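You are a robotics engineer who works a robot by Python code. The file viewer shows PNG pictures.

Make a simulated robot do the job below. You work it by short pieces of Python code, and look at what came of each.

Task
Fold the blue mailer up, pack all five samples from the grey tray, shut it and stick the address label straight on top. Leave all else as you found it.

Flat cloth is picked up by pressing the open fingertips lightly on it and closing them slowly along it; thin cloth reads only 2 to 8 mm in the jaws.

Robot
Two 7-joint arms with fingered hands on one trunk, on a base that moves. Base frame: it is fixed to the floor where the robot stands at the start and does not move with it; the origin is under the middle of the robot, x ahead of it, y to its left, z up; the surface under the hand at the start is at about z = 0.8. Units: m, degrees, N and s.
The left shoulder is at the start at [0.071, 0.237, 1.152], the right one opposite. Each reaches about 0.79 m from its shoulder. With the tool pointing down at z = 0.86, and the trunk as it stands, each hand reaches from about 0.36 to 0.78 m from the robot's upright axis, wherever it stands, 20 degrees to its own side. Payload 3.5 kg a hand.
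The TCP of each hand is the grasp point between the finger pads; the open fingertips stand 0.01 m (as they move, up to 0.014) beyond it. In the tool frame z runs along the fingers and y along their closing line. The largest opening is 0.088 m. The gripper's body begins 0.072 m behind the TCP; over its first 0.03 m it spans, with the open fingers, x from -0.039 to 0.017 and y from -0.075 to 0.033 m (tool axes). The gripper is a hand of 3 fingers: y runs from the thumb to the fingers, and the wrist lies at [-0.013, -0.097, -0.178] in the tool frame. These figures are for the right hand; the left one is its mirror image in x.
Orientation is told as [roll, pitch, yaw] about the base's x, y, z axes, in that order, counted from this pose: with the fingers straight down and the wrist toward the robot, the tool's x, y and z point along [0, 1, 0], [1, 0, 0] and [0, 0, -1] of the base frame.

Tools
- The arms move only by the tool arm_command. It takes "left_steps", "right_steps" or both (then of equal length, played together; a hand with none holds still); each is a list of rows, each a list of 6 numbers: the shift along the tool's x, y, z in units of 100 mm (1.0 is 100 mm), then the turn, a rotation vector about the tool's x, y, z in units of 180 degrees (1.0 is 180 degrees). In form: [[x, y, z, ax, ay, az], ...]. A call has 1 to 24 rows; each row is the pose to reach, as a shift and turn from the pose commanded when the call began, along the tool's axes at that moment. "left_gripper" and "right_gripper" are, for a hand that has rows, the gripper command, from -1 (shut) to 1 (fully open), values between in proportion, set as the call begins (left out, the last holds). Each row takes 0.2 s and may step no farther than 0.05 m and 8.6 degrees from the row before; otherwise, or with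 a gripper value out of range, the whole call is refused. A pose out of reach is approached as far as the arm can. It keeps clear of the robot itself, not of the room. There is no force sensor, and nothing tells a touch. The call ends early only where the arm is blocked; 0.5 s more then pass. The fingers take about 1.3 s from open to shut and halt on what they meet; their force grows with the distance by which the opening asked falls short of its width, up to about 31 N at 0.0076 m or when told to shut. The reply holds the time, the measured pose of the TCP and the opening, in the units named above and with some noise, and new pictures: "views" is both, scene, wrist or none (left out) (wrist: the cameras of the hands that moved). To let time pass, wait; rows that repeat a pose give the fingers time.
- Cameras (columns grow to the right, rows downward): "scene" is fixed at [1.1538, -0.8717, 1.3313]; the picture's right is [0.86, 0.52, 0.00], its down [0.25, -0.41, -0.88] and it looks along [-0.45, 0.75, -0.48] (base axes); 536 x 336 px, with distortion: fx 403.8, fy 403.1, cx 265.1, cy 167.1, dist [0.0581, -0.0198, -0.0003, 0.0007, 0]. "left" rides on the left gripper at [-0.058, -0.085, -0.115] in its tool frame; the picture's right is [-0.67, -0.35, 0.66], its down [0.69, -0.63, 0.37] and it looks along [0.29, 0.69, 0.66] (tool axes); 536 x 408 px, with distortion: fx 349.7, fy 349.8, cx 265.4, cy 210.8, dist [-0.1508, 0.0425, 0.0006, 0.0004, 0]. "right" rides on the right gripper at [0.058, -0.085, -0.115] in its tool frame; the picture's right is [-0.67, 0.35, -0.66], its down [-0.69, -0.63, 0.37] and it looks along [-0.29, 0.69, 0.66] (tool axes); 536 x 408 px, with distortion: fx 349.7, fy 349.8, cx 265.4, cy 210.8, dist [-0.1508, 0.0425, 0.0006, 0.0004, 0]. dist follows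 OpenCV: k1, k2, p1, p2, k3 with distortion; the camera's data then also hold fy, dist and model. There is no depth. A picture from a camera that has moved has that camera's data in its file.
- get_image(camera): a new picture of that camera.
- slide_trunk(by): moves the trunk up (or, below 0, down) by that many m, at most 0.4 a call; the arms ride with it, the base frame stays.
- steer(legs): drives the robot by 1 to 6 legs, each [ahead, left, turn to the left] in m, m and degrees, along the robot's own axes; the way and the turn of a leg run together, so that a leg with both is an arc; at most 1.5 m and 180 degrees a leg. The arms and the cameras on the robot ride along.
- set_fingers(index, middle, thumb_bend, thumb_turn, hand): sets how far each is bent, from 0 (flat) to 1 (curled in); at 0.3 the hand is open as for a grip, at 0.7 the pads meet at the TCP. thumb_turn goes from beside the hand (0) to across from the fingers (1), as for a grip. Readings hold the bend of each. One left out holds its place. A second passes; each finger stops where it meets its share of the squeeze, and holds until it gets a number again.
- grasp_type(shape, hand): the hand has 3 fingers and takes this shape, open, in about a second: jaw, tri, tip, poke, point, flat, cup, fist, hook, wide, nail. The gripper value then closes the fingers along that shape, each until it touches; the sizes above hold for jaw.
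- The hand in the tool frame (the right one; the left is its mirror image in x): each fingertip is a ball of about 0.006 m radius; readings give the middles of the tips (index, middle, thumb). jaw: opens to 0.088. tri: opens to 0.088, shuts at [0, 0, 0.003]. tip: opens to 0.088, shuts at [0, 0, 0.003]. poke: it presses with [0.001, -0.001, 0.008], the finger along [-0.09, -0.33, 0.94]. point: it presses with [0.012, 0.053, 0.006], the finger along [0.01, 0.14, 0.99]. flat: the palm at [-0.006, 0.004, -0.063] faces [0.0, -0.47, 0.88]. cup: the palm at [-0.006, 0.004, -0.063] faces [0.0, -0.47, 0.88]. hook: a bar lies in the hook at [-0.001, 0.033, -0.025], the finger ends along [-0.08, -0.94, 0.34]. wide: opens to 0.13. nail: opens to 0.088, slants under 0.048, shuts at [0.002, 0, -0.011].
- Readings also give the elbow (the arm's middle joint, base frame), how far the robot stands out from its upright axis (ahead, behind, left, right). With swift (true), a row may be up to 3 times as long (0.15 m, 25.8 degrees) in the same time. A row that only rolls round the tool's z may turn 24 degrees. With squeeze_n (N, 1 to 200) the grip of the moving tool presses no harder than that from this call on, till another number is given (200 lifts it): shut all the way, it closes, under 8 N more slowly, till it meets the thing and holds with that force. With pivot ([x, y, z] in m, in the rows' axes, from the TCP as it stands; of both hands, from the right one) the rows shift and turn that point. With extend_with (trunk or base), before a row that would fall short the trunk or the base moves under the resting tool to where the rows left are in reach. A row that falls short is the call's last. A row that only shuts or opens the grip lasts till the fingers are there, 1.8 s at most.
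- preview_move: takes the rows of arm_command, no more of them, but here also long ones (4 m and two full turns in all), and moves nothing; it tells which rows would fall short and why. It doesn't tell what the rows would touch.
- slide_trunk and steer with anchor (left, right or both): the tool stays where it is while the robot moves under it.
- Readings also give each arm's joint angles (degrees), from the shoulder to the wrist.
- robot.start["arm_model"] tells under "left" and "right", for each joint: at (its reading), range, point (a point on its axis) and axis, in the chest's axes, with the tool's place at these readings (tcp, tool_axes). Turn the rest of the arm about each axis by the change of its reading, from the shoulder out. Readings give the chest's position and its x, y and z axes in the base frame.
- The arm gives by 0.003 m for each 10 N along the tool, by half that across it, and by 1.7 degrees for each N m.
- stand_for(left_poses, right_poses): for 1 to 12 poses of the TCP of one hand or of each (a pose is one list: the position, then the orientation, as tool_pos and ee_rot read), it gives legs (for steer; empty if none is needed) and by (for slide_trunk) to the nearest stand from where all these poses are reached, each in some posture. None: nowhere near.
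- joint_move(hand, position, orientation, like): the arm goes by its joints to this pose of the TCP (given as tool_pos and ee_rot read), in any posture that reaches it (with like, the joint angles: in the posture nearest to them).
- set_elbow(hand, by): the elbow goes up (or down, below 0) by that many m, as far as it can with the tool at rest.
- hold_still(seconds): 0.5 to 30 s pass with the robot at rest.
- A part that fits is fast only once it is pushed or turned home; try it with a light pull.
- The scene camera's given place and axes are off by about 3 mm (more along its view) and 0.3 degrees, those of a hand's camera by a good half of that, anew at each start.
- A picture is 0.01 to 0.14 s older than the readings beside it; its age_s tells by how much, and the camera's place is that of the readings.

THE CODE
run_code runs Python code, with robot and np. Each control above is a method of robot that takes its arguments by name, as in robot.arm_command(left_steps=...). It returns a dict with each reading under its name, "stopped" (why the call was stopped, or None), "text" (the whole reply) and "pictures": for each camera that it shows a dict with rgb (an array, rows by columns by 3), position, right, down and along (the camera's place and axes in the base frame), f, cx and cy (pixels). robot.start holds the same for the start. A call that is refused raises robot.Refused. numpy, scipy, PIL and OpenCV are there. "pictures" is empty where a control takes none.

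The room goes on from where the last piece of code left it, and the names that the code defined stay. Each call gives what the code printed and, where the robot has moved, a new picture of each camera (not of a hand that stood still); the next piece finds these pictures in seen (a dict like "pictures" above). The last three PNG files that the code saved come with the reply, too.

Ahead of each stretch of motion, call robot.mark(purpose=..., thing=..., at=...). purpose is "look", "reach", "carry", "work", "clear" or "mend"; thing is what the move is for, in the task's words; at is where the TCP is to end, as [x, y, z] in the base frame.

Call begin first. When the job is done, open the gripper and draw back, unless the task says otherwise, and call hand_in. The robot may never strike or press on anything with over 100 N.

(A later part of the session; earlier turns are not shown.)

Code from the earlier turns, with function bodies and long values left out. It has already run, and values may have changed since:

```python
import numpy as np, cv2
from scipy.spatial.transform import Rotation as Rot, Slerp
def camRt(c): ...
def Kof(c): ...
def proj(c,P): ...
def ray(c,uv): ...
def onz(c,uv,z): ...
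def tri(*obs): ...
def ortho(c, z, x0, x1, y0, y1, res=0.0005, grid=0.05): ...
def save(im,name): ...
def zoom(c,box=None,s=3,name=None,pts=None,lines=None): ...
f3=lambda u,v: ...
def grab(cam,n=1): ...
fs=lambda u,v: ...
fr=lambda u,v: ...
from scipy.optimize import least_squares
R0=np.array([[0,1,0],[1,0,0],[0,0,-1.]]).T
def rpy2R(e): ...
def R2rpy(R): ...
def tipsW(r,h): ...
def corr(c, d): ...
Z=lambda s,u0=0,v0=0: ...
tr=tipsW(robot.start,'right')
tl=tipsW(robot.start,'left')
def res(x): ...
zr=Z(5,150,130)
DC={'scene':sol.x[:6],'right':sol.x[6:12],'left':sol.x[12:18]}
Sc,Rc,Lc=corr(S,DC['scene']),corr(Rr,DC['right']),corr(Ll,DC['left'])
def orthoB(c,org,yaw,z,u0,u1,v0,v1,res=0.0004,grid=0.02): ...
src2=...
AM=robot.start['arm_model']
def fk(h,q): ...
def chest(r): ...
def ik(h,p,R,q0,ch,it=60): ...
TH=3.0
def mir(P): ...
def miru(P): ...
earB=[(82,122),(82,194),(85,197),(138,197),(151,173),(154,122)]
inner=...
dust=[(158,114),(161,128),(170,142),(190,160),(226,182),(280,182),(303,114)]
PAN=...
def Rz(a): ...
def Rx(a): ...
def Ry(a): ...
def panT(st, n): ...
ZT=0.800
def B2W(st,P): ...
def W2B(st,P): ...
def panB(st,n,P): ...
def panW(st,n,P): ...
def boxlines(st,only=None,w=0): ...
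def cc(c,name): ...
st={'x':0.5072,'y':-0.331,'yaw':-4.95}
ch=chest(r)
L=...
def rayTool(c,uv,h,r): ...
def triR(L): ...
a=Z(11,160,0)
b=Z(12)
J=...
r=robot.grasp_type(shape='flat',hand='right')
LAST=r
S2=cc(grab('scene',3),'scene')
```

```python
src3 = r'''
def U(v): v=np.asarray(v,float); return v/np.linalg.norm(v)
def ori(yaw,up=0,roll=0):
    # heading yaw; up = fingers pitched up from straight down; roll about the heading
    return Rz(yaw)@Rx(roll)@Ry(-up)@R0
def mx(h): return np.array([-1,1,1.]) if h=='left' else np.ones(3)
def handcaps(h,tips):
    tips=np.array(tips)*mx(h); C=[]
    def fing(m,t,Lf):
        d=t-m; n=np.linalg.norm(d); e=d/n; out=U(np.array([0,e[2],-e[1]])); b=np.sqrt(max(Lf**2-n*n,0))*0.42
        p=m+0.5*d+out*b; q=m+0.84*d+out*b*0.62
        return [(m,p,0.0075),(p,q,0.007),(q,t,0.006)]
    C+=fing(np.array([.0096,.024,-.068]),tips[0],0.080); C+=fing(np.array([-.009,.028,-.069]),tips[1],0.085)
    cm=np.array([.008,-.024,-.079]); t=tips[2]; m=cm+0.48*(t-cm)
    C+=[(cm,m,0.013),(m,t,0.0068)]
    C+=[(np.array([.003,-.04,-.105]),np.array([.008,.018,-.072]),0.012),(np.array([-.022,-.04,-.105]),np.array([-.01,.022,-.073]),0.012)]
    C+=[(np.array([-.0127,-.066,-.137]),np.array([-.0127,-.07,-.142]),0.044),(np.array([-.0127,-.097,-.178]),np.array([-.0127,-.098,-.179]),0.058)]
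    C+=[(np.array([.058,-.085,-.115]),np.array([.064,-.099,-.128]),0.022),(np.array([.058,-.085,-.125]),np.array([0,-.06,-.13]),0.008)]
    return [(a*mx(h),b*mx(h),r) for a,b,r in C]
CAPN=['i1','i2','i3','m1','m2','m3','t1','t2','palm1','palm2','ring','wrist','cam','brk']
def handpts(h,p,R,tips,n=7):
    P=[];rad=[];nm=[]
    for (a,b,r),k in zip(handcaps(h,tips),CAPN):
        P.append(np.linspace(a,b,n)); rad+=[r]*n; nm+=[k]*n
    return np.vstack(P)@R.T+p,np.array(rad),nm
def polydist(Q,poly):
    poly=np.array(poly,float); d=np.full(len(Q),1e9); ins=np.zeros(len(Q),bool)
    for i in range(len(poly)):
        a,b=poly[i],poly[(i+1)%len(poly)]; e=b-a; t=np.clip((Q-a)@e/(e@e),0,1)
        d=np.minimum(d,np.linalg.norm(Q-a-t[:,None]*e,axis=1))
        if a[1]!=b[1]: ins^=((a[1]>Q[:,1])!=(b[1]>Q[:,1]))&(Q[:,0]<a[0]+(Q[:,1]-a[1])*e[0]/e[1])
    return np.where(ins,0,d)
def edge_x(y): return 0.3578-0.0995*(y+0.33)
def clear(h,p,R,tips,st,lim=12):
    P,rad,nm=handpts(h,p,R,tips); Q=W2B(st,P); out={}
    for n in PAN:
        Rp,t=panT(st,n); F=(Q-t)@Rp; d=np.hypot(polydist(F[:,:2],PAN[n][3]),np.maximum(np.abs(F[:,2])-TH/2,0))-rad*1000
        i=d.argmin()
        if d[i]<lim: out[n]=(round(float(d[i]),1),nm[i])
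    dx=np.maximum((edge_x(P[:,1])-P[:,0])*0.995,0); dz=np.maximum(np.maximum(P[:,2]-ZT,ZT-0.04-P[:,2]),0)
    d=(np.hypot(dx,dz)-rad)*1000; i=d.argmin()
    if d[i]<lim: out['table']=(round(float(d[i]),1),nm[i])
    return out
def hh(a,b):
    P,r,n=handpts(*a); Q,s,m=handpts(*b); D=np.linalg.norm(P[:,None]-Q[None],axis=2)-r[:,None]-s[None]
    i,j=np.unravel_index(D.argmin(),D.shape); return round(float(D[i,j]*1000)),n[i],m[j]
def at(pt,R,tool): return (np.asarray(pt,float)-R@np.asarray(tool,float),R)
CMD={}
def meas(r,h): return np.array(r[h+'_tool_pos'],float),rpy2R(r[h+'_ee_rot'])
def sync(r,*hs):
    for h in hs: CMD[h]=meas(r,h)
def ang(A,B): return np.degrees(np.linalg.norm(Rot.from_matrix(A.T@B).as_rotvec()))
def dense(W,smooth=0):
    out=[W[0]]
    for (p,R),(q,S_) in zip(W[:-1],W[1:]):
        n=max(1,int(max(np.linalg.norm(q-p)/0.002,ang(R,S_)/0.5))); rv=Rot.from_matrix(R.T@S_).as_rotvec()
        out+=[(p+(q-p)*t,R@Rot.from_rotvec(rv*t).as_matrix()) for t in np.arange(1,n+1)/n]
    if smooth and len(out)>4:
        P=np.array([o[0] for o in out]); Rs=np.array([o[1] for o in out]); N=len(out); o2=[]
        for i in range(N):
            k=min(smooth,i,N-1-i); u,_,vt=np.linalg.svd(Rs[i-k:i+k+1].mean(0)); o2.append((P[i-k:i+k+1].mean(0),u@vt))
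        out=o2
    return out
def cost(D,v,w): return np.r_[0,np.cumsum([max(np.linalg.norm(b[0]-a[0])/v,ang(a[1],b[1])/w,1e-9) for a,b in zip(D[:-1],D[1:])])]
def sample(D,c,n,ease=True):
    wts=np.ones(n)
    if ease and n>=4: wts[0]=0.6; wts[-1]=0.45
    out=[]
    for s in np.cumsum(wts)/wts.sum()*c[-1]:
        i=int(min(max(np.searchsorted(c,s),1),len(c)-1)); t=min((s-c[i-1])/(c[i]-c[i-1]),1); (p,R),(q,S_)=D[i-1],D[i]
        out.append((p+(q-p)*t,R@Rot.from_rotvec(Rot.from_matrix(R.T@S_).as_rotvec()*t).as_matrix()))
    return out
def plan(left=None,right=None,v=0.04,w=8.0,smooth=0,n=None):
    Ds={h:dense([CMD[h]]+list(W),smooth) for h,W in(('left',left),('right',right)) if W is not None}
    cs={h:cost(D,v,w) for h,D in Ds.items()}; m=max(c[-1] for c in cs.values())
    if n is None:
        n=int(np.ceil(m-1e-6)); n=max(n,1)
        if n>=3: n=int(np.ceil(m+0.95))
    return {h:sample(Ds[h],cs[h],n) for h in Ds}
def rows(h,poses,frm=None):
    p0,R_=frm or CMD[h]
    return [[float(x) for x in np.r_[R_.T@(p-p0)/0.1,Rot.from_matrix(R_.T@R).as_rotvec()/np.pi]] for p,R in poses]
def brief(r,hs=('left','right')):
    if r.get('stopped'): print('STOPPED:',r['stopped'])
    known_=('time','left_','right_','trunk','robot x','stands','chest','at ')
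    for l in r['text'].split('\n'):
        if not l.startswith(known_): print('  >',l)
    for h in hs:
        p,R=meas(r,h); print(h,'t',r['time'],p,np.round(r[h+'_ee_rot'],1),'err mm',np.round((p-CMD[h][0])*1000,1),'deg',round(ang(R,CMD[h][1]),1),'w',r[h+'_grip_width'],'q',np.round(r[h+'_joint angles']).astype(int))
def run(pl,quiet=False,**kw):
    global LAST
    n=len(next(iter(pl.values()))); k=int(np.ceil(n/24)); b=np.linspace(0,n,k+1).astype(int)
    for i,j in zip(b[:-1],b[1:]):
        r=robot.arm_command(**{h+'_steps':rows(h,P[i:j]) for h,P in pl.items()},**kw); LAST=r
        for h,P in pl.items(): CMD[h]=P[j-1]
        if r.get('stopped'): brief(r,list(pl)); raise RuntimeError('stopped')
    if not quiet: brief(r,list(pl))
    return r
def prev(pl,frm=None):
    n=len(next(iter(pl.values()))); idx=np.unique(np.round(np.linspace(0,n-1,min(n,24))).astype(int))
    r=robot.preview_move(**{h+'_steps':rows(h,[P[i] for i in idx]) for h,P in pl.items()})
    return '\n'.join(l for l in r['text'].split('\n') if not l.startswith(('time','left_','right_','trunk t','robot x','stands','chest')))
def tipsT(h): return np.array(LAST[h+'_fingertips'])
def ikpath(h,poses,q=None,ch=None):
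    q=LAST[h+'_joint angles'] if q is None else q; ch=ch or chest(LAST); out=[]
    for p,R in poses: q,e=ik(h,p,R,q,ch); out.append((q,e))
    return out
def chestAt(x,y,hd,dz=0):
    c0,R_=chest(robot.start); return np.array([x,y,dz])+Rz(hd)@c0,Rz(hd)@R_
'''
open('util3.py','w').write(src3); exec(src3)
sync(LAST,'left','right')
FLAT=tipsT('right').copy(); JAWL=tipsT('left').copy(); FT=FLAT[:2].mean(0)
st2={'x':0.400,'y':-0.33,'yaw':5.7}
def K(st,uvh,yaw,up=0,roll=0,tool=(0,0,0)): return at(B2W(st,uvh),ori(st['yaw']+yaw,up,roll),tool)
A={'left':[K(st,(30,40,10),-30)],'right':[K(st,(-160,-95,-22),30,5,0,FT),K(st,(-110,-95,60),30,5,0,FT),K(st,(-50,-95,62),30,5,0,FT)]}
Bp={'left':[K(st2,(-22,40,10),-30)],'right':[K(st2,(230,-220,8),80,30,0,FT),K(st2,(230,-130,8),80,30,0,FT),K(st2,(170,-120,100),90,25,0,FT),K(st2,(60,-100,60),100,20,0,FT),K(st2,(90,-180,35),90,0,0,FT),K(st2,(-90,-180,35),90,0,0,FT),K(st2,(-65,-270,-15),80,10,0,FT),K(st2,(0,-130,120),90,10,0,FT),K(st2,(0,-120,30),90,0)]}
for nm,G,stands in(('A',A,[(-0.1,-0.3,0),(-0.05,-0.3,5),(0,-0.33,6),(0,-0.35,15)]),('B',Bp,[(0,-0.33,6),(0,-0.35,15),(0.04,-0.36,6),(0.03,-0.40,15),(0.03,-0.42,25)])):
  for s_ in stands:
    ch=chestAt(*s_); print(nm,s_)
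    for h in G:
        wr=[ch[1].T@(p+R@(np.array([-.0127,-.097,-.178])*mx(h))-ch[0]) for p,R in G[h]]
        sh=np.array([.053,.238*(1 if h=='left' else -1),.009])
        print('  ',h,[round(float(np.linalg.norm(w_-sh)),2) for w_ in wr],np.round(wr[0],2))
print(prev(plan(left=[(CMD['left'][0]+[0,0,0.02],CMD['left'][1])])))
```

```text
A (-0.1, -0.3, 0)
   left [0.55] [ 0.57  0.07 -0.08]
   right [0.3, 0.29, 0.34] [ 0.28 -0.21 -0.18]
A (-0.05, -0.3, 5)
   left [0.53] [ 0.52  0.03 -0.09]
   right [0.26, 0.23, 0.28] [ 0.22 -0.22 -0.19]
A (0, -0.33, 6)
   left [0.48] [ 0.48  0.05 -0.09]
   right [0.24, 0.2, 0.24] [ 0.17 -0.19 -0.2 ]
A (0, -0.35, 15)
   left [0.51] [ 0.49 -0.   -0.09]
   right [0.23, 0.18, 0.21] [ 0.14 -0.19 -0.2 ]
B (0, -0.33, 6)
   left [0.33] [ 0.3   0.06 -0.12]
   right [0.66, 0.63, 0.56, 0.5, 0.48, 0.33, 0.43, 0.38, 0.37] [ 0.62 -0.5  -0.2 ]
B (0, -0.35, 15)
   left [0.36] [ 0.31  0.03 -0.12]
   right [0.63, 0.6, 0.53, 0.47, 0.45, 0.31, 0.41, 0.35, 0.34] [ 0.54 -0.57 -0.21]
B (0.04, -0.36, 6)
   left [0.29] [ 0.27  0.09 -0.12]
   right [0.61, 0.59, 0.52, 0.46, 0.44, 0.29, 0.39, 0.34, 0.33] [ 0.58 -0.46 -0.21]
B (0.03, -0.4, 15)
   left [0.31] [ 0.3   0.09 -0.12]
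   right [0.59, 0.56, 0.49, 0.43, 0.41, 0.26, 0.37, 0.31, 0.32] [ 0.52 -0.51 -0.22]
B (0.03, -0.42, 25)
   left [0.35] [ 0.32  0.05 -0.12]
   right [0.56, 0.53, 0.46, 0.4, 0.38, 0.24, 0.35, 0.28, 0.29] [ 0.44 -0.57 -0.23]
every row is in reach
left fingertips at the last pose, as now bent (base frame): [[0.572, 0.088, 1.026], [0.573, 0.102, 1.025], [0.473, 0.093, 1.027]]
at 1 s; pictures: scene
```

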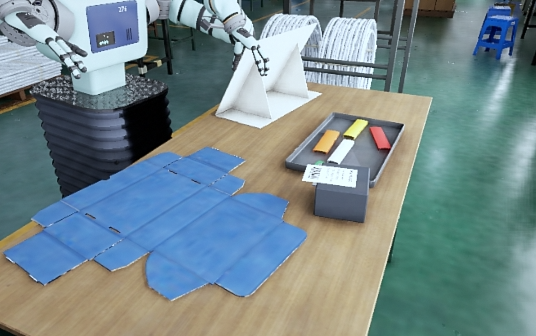

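```python
def emu(pose,stand):
    x,y,hd=LAST['robot x, y, heading']; A_=Rz(hd-stand[2]); p,R=pose
    return (A_@(p-np.array([stand[0],stand[1],0]))+np.array([x,y,0]),A_@R)
def ride(pose,stand):
    x,y,hd=LAST['robot x, y, heading']; A_=Rz(stand[2]-hd); p,R=pose
    return (A_@(p-np.array([x,y,0]))+np.array([stand[0],stand[1],0]),A_@R)
MID=FLAT[1]
def fwall(st,th,r,v): return panB({'front':th},'front',(-79-r,v,-7.5))
def frontpath(st,th1):
    W=[K(st,(-185,-125,40),30,5,0,MID),K(st,(-172,-122,-18),30,5,0,MID),K(st,(-145,-108,-26),30,5,0,MID)]
    A_=[K(st,fwall(st,th,np.interp(th,[0,30],[66,61]),np.interp(th,[0,40],[-108,-90])),30,5,0,MID) for th in np.arange(0,th1+.1,5)]
    return W,A_
W,A_=frontpath(st,105)
LH=K(st,(28,40,9.7),-45,1.1); LH0=K(st,(28,40,45),-45,1.1)
for p in W: print(clear('right',*p,FLAT,st))
for th,p in list(zip(np.arange(0,106,5),A_))[::3]: print(th,clear('right',*p,FLAT,dict(st,front=th)),clear('left',*LH,JAWL,dict(st,front=th),25),hh(('left',*LH,JAWL),('right',*p,FLAT)))
for sA in[(-0.08,-0.34,6),(-0.04,-0.34,6)]:
    pl=plan(left=[emu(p,sA) for p in(LH0,LH)],right=[emu(p,sA) for p in W+A_])
    print(sA,len(pl['left']),prev(pl))
    for h in pl: print(np.round([q for q,e in ikpath(h,pl[h])][::4]).astype(int), max(e for q,e in ikpath(h,pl[h])))
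```

```text
{}
{}
{'front': (-4.9, 'm2'), 'eFR': (0.6, 'm2'), 'table': (7.9, 'm3')}
0 {'front': (-6.0, 'm3'), 'eFR': (4.9, 'm2'), 'table': (7.9, 'm3')} {'base': (-0.8, 't2'), 'back': (4.9, 'm3'), 'table': (2.2, 't2')} (183, 'cam', 'i2')
15 {'front': (-6.0, 'm3'), 'eFR': (10.1, 'm2'), 'table': (8.6, 'm3')} {'base': (-0.8, 't2'), 'back': (4.9, 'm3'), 'table': (2.2, 't2')} (168, 'cam', 'i2')
30 {'front': (-7.0, 'm2')} {'base': (-0.8, 't2'), 'back': (4.9, 'm3'), 'table': (2.2, 't2')} (154, 'cam', 'i2')
45 {'front': (-6.9, 'm2')} {'base': (-0.8, 't2'), 'back': (4.9, 'm3'), 'table': (2.2, 't2')} (141, 'cam', 'i2')
60 {'front': (-3.3, 'm2')} {'base': (-0.8, 't2'), 'back': (4.9, 'm3'), 'table': (2.2, 't2')} (132, 'cam', 'i2')
75 {'front': (-0.0, 'm3')} {'base': (-0.8, 't2'), 'back': (4.9, 'm3'), 'table': (2.2, 't2')} (125, 'cam', 'i2')
90 {'front': (-0.0, 'm3')} {'base': (-0.8, 't2'), 'front': (24.1, 'cam'), 'back': (4.9, 'm3'), 'table': (2.2, 't2')} (120, 'cam', 'i2')
105 {'front': (0.0, 'm3')} {'base': (-0.8, 't2'), 'back': (4.9, 'm3'), 'table': (2.2, 't2')} (118, 'cam', 'i2')
(-0.08, -0.34, 6) 17 right hand would fall short: row 4, 5, 6, 7, 8, 9, 10, 11, 12, 13, 14, 15, 16, 17 (row 4: joint 2, 4 at its end (1 is at the shoulder); short by 0.018 m and 1.0 degrees; another posture of the arm reaches the last pose; with extend_with the robot looks for a place from which the rows are in reach)
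left fingertips at the last pose, as now bent (base frame): [[0.641, -0.055, 0.813], [0.654, -0.048, 0.812], [0.59, 0.029, 0.812]]
right fingertips at the last pose, as now bent (base frame): [[0.486, -0.106, 0.871], [0.498, -0.122, 0.865], [0.44, -0.09, 0.887]]
[[  65   33  -35  110   84 -132  104]
 [  58   24  -29  100   68 -114   71]
 [  58   20  -30   87   65  -95   43]
 [  61   16  -31   68   69  -79   13]
 [  63   11  -32   52   71  -69   -6]] 0.00015881615640289348
[[ 40 138 -37 131 120 -38  36]
 [  7 137 -17 142  44 -30 107]
 [-64 145  36 142  21 -69 145]
 [-64 145  36 138  11 -79 164]
 [-64 145  47 129  25 -54 137]] 0.23908686281867714
(-0.04, -0.34, 6) 17 right hand would fall short: row 4, 5, 6, 7, 8, 9, 10, 11, 12, 13, 14, 15, 16, 17 (row 4: joint 2, 4 at its end (1 is at the shoulder); short by 0.037 m and 2.0 degrees; another posture of the arm reaches the last pose; with extend_with the robot looks for a place from which the rows are in reach)
left fingertips at the last pose, as now bent (base frame): [[0.602, -0.051, 0.813], [0.614, -0.044, 0.812], [0.55, 0.033, 0.812]]
right fingertips at the last pose, as now bent (base frame): [[0.447, -0.103, 0.871], [0.458, -0.119, 0.864], [0.4, -0.086, 0.886]]
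[[  65   33  -35  110   84 -132  105]
 [  57   25  -30  104   70 -116   74]
 [  55   22  -31   94   66  -98   47]
 [  56   18  -33   80   69  -84   21]
 [  55   15  -34   69   69  -74    4]] 0.00012405096403274237
[[ 41 138 -38 131 120 -38  36]
 [ 16 140 -26 142  40 -27 109]
 [-64 145  33 142  21 -77 147]
 [-64 145  35 142  13 -92 168]
 [-64 145  46 136  25 -63 143]] 0.29559043684468916
at 1 s; pictures: scene
```

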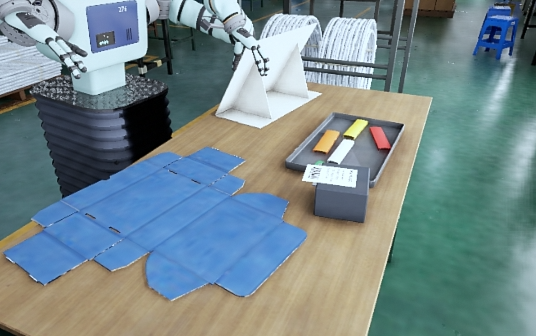

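```python
rng=np.random.default_rng(0)
RG=np.array(AM['right']['range'])
def margin(q): return float(np.min(np.minimum(q-RG[:,0],RG[:,1]-q)))
def ik_sw(h,p,R,ch,q2,q0):
    cp,cR=ch; pc=cR.T@(np.array(p)-cp); Rc_=cR.T@R
    def f(q):
        pp,RR,_,_=fk(h,q); return np.r_[pc-pp,0.25*Rot.from_matrix(Rc_@RR.T).as_rotvec(),0.001*(q[1]-q2)]
    s=least_squares(f,np.clip(q0,RG[:,0]+1,RG[:,1]-1),bounds=(RG[:,0],RG[:,1]),max_nfev=60); return s.x,np.linalg.norm(s.fun)
def elbowW(h,q,ch): return ch[1]@fk(h,q)[2][3]+ch[0]
ch=chestAt(-0.08,-0.34,6)
for nm,p in(('entry',W[2]),('60',A_[12]),('105',A_[-1])):
    print(nm)
    for q2 in(20,40,60,80,100,120):
        for q0 in([0,q2,-30,125,60,-60,0],[0,q2,-30,125,-60,60,0]):
            q,e=ik_sw('right',*p,ch,q2,np.array(q0,float))
            if e<2e-3: print('  ',np.round(q).astype(int),round(margin(q)),elbowW('right',q,ch))
```

```text
entry
   [ -8  20 -23 132  27 -79  34] 12 [-0.0535 -0.6715  0.8624]
   [ -8  20 -23 132  27 -79  34] 12 [-0.0535 -0.6715  0.8624]
   [  3  40 -38 133  25 -77  59] 11 [ 0.0196 -0.7514  0.9006]
   [  3  40 -38 133  25 -77  59] 11 [ 0.0196 -0.7514  0.9006]
   [ 34  60 -74 134  19 -77  99] 10 [ 0.1545 -0.79    0.9972]
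   [ 34  60 -74 134  19 -77  99] 10 [ 0.1545 -0.79    0.9972]
60
   [   5   20  -22  138   41 -103   48] 6 [ 0.0229 -0.6628  0.8561]
   [   5   20  -22  138   41 -103   48] 6 [ 0.0229 -0.6628  0.8561]
   [ 16  40 -34 139  43 -97  68] 5 [ 0.0869 -0.7405  0.9073]
   [ 16  40 -34 139  43 -97  68] 5 [ 0.0869 -0.7405  0.9073]
   [ 40  60 -62 140  40 -87  95] 4 [ 0.1792 -0.7828  1.0139]
   [ 40  60 -62 140  40 -87  95] 4 [ 0.1792 -0.7828  1.0139]
105
   [  13   20  -17  132   47 -105   47] 12 [ 0.0657 -0.6572  0.8608]
   [  13   20  -17  132   47 -105   47] 12 [ 0.0657 -0.6572  0.8608]
   [ 21  40 -30 132  49 -96  65] 12 [ 0.117  -0.7351  0.9161]
   [ 21  40 -30 132  49 -96  65] 12 [ 0.117  -0.7351  0.9161]
   [ 42  60 -56 133  46 -82  87] 11 [ 0.1873 -0.7807  1.0211]
   [ 42  60 -56 133  46 -82  87] 11 [ 0.1873 -0.7807  1.0211]
at 1 s; pictures: none, as the robot has not moved
```

```python
def legTo(x,y,hd):
    x0,y0,h0=LAST['robot x, y, heading']; d=Rz(-(h0+hd)/2)@np.array([x-x0,y-y0,0]); t=np.radians(hd-h0)
    k=(t/2)/np.sin(t/2) if abs(t)>1e-6 else 1
    return [float(d[0]*k),float(d[1]*k),float(hd-h0)]
sA=(-0.095,-0.34,4.0)
robot.mark(purpose='reach',thing='blue mailer',at=[float(x) for x in ride(CMD['left'],sA)[0]])
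LAST=robot.steer(legs=[legTo(*sA)]); sync(LAST,'left','right'); print(LAST['robot x, y, heading'],LAST['stands out']); brief(LAST)
S2=cc(grab('scene',4),'scene'); L2=cc(grab('left',3),'left'); R2=cc(grab('right',3),'right')
zoom(S2,None,3,'a.png',lines=boxlines(st,w=1.5)); zoom(L2,None,2,'b.png',lines=boxlines(st,w=1.5))
E=[(np.array([edge_x(y),y,0.8]),np.array([edge_x(y+.1),y+.1,0.8])) for y in np.arange(-.7,.3,.1)]
zoom(R2,None,3,'c.png',lines=boxlines(st,w=1.5)+E)
```

```text
[-0.0976, -0.3428, 3.6] [0.588, 0.231, 0.41, 0.529]
left t 3.6 [ 0.4211 -0.22    1.0069] [ 0.1 -0.1  3.5] err mm [0. 0. 0.] deg 0.0 w 0.0877 q [  66   36  -36  112   88 -135  110]
right t 3.6 [ 0.3166 -0.7227  1.0976] [0.2 0.  3.6] err mm [0. 0. 0.] deg 0.0 w 0.0001 q [ 41 139 -36 127 127 -41  32]
at 4 s; pictures: scene, right, left, a.png, b.png, c.png
```

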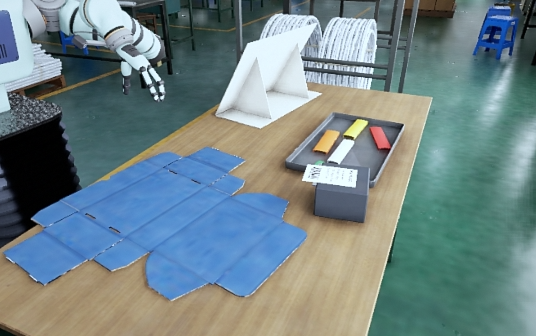

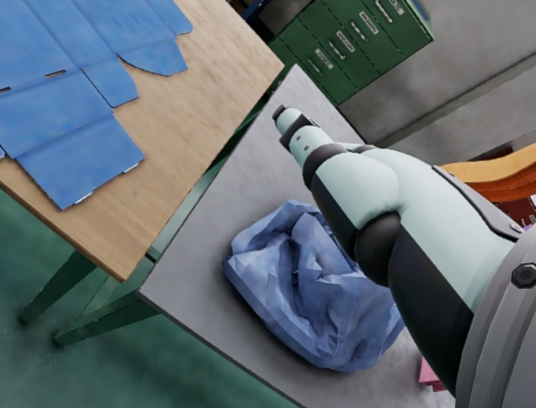

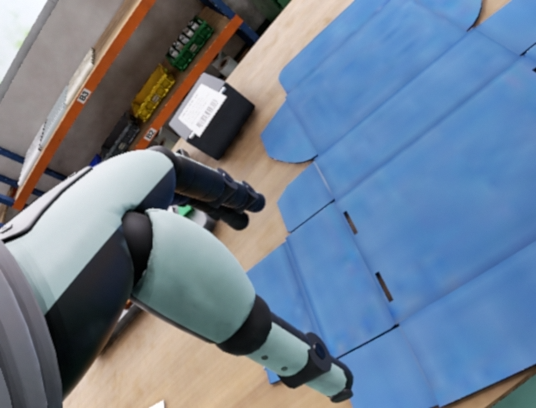

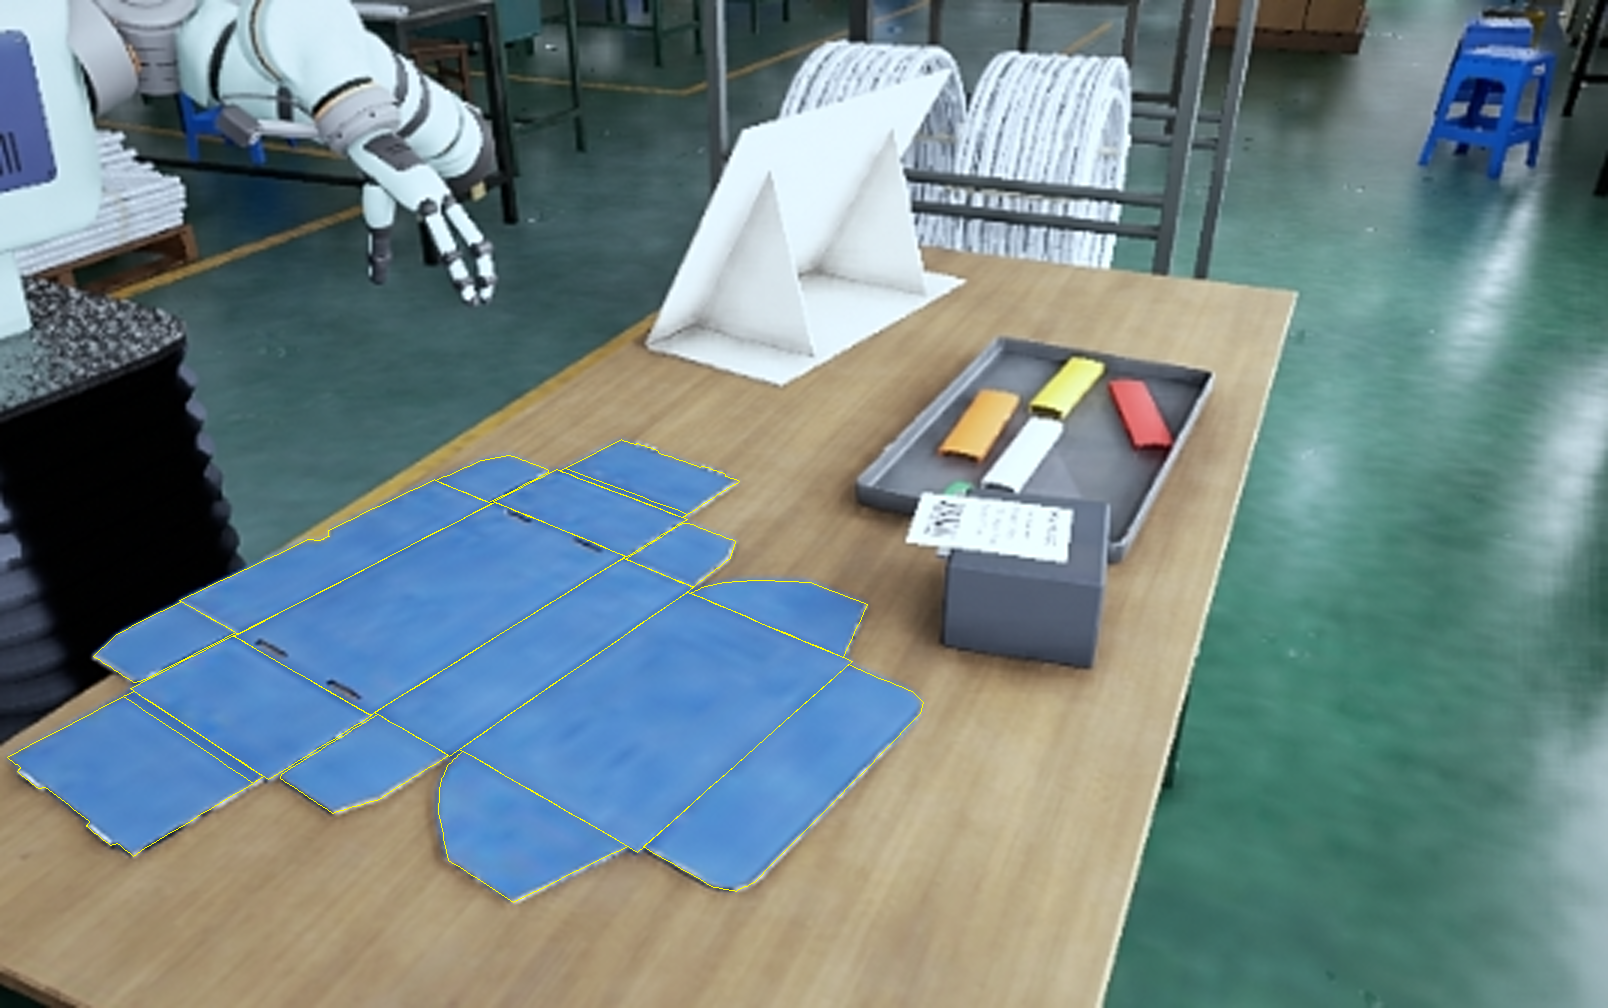

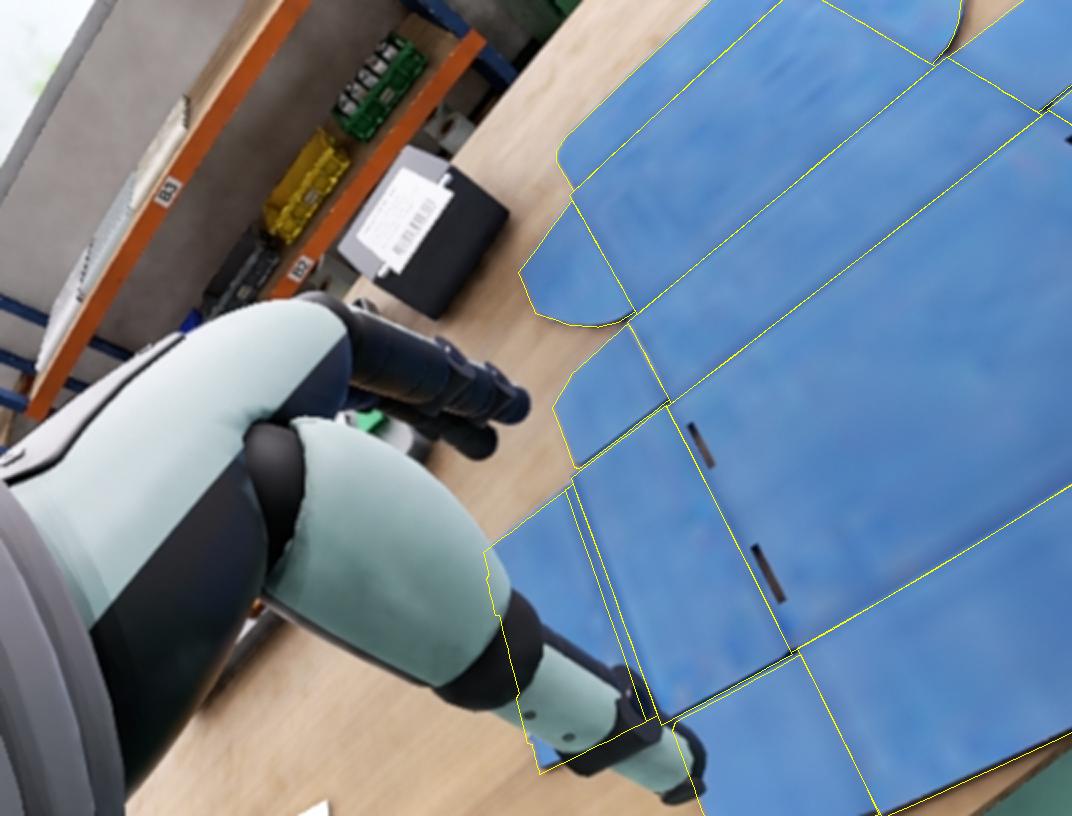

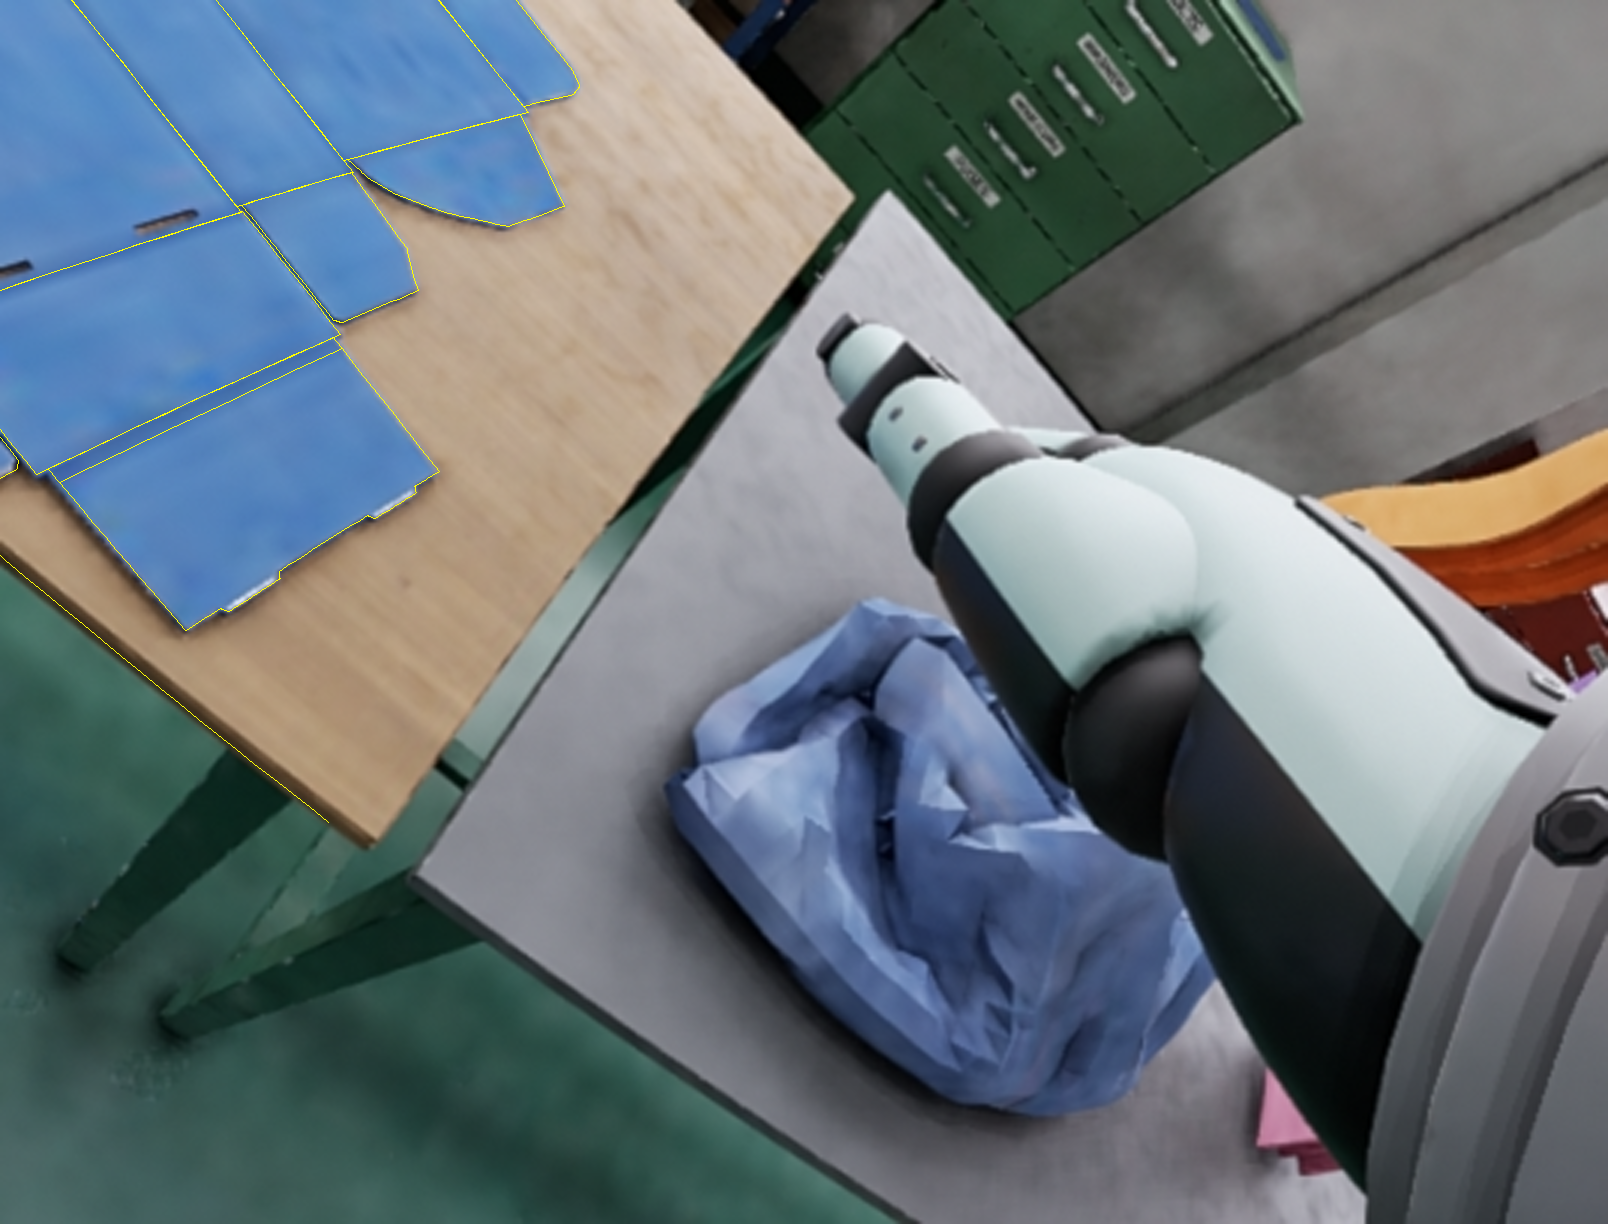

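```python
e=[onz(R2,f3(0,541),.8),onz(R2,f3(378,838),.8),onz(S2,f3(0,747),.8),onz(S2,f3(400,490),.8),onz(S2,f3(640,342),.8),onz(L2,(985/2,812/2),.8)]
e=np.array(e); print(e); pf=np.polyfit(e[:,1]+0.33,e[:,0],1); print(pf,np.polyval(pf,e[:,1]+.33)-e[:,0])
print('bag',tri((R2,f3(668,785)),(Rc,f3(1020,1190))),tri((R2,f3(875,598)),(Rc,f3(1125,955))),onz(R2,f3(668,785),.82),onz(R2,f3(1050,1115),.8),onz(R2,f3(410,880),.8))
t_,d_=ray(S2,f3(742,130)); print('stand top',[t_+d_[0]*(y-t_[1])/d_[0][1] for y in(0.15,0.16)])
t_,d_=ray(S2,f3(948,70)); print([t_+d_[0]*(y-t_[1])/d_[0][1] for y in(0.57,0.58)])
def edge_x(y): return np.polyval(pf,y+0.33)
PRE=K(st,(-215,-150,85),30,5,0,MID); q,e_=ik_sw('right',*PRE,chest(LAST),50,np.array([15,50,-45,133,30,-80,70.])); print(q,e_)
robot.mark(purpose='reach',thing='front wall of the blue mailer',at=[float(x) for x in PRE[0]])
LAST=robot.joint_move(hand='right',position=[float(x) for x in PRE[0]],orientation=[float(x) for x in R2rpy(PRE[1])],like=[float(x) for x in q]); CMD['right']=PRE; brief(LAST); print(LAST['right_elbow'],LAST['chest position'])
W,A_=frontpath(st,105)
print(prev(plan(left=[LH0,LH],right=W+A_)))
```

```text
[[ 0.3828 -0.5389  0.8   ]
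 [ 0.404  -0.7192  0.8   ]
 [ 0.3913 -0.6027  0.8   ]
 [ 0.3467 -0.2225  0.8   ]
 [ 0.3124  0.18    0.8   ]
 [ 0.347  -0.2313  0.8   ]]
[-0.1039  0.3614] [ 0.0002 -0.0022 -0.0016  0.0035 -0.004   0.0041]
bag (array([ 0.5368, -0.8118,  0.7992]), [0.007979692501292273, 0.007979692501292275]) (array([ 0.7244, -0.8442,  0.8212]), [0.0005731773879889192, 0.00057317738798874]) [ 0.5121 -0.8021  0.82  ] [ 0.551  -1.1326  0.8   ] [ 0.4001 -0.7404  0.8   ]
stand top [array([0.4826, 0.15  , 1.0665]), array([0.476 , 0.16  , 1.0639])]
[array([0.5106, 0.57  , 1.0624]), array([0.5061, 0.58  , 1.0605])]
[  5.5872  42.0332 -24.9753 144.      51.7452 -94.414   58.0447] 0.05993000867520185
Traceback (most recent call last):
  File "code15", line 10, in <module>
    LAST=robot.joint_move(hand='right',position=[float(x) for x in PRE[0]],orientation=[float(x) for x in R2rpy(PRE[1])],like=[float(x) for x in q]); CMD['right']=PRE; brief(LAST); print(LAST['right_elbow'],LAST['chest position'])
Refused: it found no way there; nothing moved
at 4 s; pictures: scene
```

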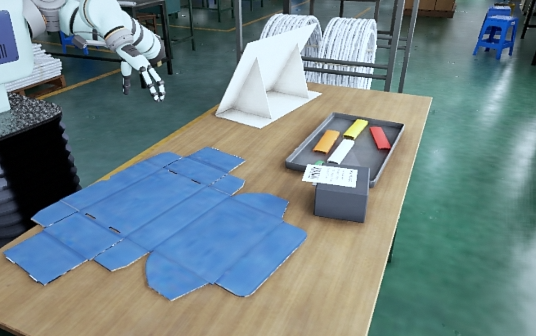

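```python
ch=chest(LAST)
def chk(h,p,q2=50,q0=None):
    q0=np.array([15,q2,-45,125,30,-80,70.]) if q0 is None else np.array(q0,float)
    q,e_=ik_sw(h,*p,ch,q2,q0); return np.round(q).astype(int),round(e_,4),elbowW(h,q,ch)
for uvh,yw,up in[((-150,-160,70),30,10),((-150,-160,70),40,15),((-170,-135,30),30,10),((-172,-122,-18),30,10),((-172,-122,-18),30,5),((-145,-108,-26),30,5),((-110,-90,55),30,5),((-110,-90,55),30,10)]:
    print(uvh,yw,up,chk('right',K(st,uvh,yw,up,0,MID)))
```

```text
(-150, -160, 70) 30 10 (array([  5,  49, -26, 144,  40, -81,  59]), np.float64(0.0036), array([ 0.0022, -0.8009,  0.9361]))
(-150, -160, 70) 40 15 (array([ -3,  50, -17, 140,  45, -62,  34]), np.float64(0.0), array([-0.0327, -0.8087,  0.9423]))
(-170, -135, 30) 30 10 (array([  7,  50, -41, 141,  25, -78,  67]), np.float64(0.0), array([ 0.0103, -0.7977,  0.934 ]))
(-172, -122, -18) 30 10 (array([ 11,  50, -51, 133,  14, -71,  74]), np.float64(0.0), array([ 0.0254, -0.7932,  0.9326]))
(-172, -122, -18) 30 5 (array([ 14,  50, -51, 135,  24, -78,  74]), np.float64(0.0), array([ 0.0422, -0.7909,  0.935 ]))
(-145, -108, -26) 30 5 (array([ 23,  50, -56, 129,  26, -76,  78]), np.float64(0.0), array([ 0.0814, -0.7828,  0.9433]))
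(-110, -90, 55) 30 5 (array([ 35,  50, -50, 134,  46, -90,  81]), np.float64(0.0), array([ 0.1351, -0.7713,  0.9678]))
(-110, -90, 55) 30 10 (array([ 31,  50, -50, 134,  36, -84,  80]), np.float64(0.0), array([ 0.1178, -0.7758,  0.9587]))
at 4 s; pictures: none, as the robot has not moved
```

```python
PRE=K(st,(-155,-160,60),42,15,0,MID); q,e_=ik_sw('right',*PRE,chest(LAST),52,np.array([0,52,-20,138,45,-62,34.])); print(q,e_)
robot.mark(purpose='reach',thing='front wall of the blue mailer',at=[float(x) for x in PRE[0]])
LAST=robot.joint_move(hand='right',position=[float(x) for x in PRE[0]],orientation=[float(x) for x in R2rpy(PRE[1])],like=[float(x) for x in q]); CMD['right']=PRE; brief(LAST); print(LAST['right_elbow'],LAST['chest position'])
def frontpath(st,th1):
    W=[K(st,(-174,-135,22),36,12,0,MID),K(st,(-172,-122,-18),33,10,0,MID),K(st,(-143,-106,-27),33,10,0,MID)]
    A_=[K(st,fwall(st,th,np.interp(th,[0,30],[64,61]),np.interp(th,[0,40],[-106,-90])),33,10,0,MID) for th in np.arange(0,th1+.1,5)]
    return W,A_
W,A_=frontpath(st,105)
for p in dense([PRE]+W)[::6]: print(clear('right',*p,FLAT,st))
print(prev(plan(left=[LH0,LH],right=W+A_)))
```

```text
[ -3.963   52.     -18.3243 138.5301  45.084  -56.7406  31.1514] 6.3859729950978e-12
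left t 6.8 [ 0.4211 -0.2185  1.0057] [0.  0.  3.5] err mm [ 0.   1.5 -1.2] deg 0.1 w 0.0877 q [  66   36  -36  112   88 -135  110]
right t 6.8 [ 0.2689 -0.5181  0.8293] [ -0.1 -14.8  37.1] err mm [-1.3 -0.2  0.8] deg 0.2 w 0.0001 q [ -4  53 -18 139  44 -56  32]
[-0.0362, -0.8172, 0.9541] [-0.0802, -0.3435, 1.1468]
{}
{}
{}
{}
{}
{}
{}
{}
{}
{'front': (4.4, 'm2'), 'eFR': (6.4, 'm2')}
{'front': (-1.1, 'm2'), 'eFR': (2.3, 'm2')}
every row is in reach
left fingertips at the last pose, as now bent (base frame): [[0.564, -0.333, 0.811], [0.575, -0.324, 0.81], [0.504, -0.254, 0.81]]
right fingertips at the last pose, as now bent (base frame): [[0.413, -0.402, 0.867], [0.432, -0.414, 0.868], [0.372, -0.396, 0.883]]
at 7 s; pictures: scene, right
```

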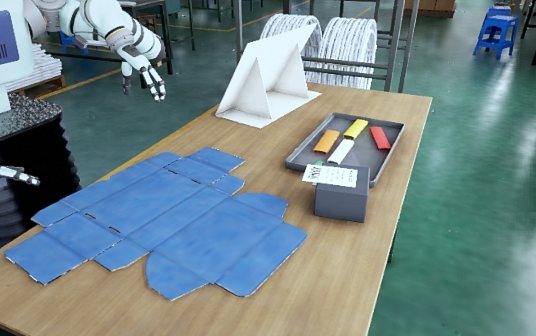

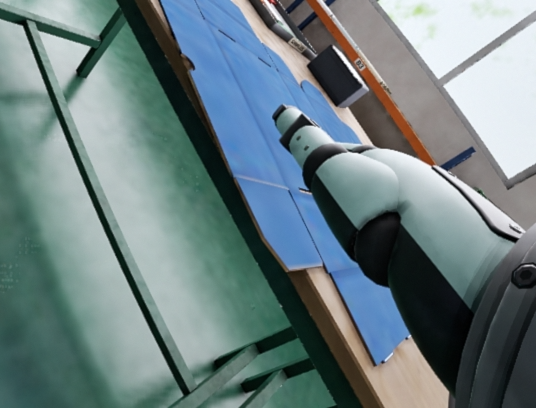

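```python
sync(LAST,'left','right')
LH1=K(st,(28,40,15),-45,1.1)
robot.mark(purpose='reach',thing='base and front wall of the blue mailer',at=[float(x) for x in LH1[0]])
r=run(plan(left=[K(st,(24,44,60),-45,1.1),LH1],right=W[:2],smooth=6))
print(tipsW(r,'left'),tipsW(r,'right'),r['chest position'])
r=run(plan(left=[K(st,(28,40,7.2),-45,1.1)],v=0.005))
print(tipsW(r,'left'),r['left_fingertips'],r['left_bend'])
```

```text
> left joints allow a turn about the tool's z of: [20.0, -100.0]
  > right joints allow a turn about the tool's z of: [50.0, -340.0]
left t 9.7 [ 0.5381 -0.2933  0.817 ] [ -0.1  -0.9 -49.8] err mm [-0.4  0.3  0.5] deg 0.3 w 0.0877 q [ 65  15 -34  52  75 -68  -5]
right t 9.7 [ 0.2496 -0.4679  0.7562] [  0.4 -10.1  27.9] err mm [ 0.8  0.6 -1.4] deg 0.4 w 0.0001 q [ -6  33 -30 133  24 -67  38]
[[ 0.5661 -0.3332  0.8158]
 [ 0.5775 -0.3255  0.8147]
 [ 0.5054 -0.255   0.815 ]] [[ 0.3099 -0.4258  0.7869]
 [ 0.3296 -0.4371  0.787 ]
 [ 0.2687 -0.4196  0.8027]] [-0.0801, -0.3433, 1.1468]
  > left joints allow a turn about the tool's z of: [20.0, -100.0]
left t 10.4 [ 0.5367 -0.2928  0.8118] [ -0.1  -1.  -49.8] err mm [-1.8  0.8  3.1] deg 0.2 w 0.0877 q [ 64  14 -34  51  75 -67  -6]
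[[ 0.5647 -0.3327  0.8107]
 [ 0.5761 -0.325   0.8096]
 [ 0.504  -0.2545  0.8097]] [[-0.0044, 0.0485, 0.002], [0.0093, 0.05, 0.0031], [-0.0002, -0.0504, 0.0012]] [0.3, 0.3, 0.3, 0.97]
at 10 s; pictures: scene, right, left
```

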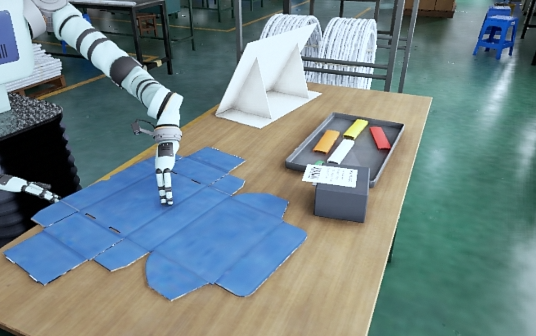

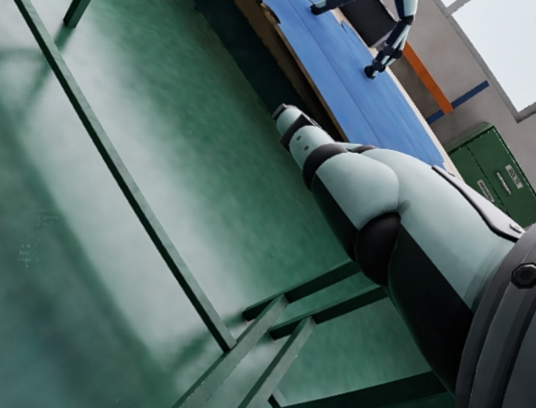

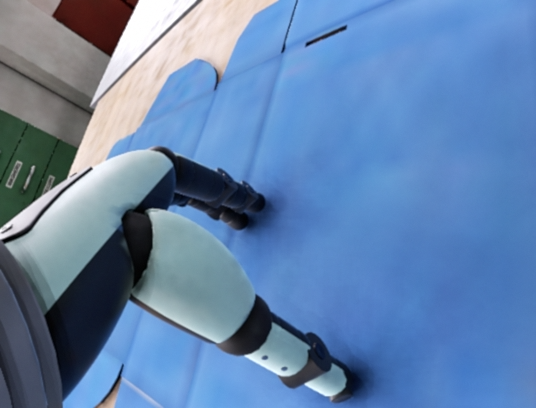

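```python
ZT=0.8003
W,A_=frontpath(st,105)
robot.mark(purpose='work',thing='fold the front wall of the blue mailer',at=[float(x) for x in A_[-1][0]])
r=run(plan(right=[W[2]]+A_[:13],v=0.014,smooth=2))
def look(st,cams=('scene','left','right'),n=3,sbox=(0,90,330,330),names='abc',ss=4,hs=2):
    C={}
    for c,nm in zip(cams,names):
        C[c]=cc(grab(c,n),c); zoom(C[c],sbox if c=='scene' else None,ss if c=='scene' else hs,nm+'.png',lines=boxlines(st))
    return C
C=look(dict(st,front=65),('scene','right'))
```

```text
> right joints allow a turn about the tool's z of: [50.0, -300.0]
right t 12.9 [ 0.3079 -0.4411  0.8234] [ 0.6 -9.5 27.9] err mm [ 0.6  0.4 -1.5] deg 0.8 w 0.0001 q [ 10  27 -25 133  39 -89  45]
at 13 s; pictures: scene, right, left, a.png, b.png
```

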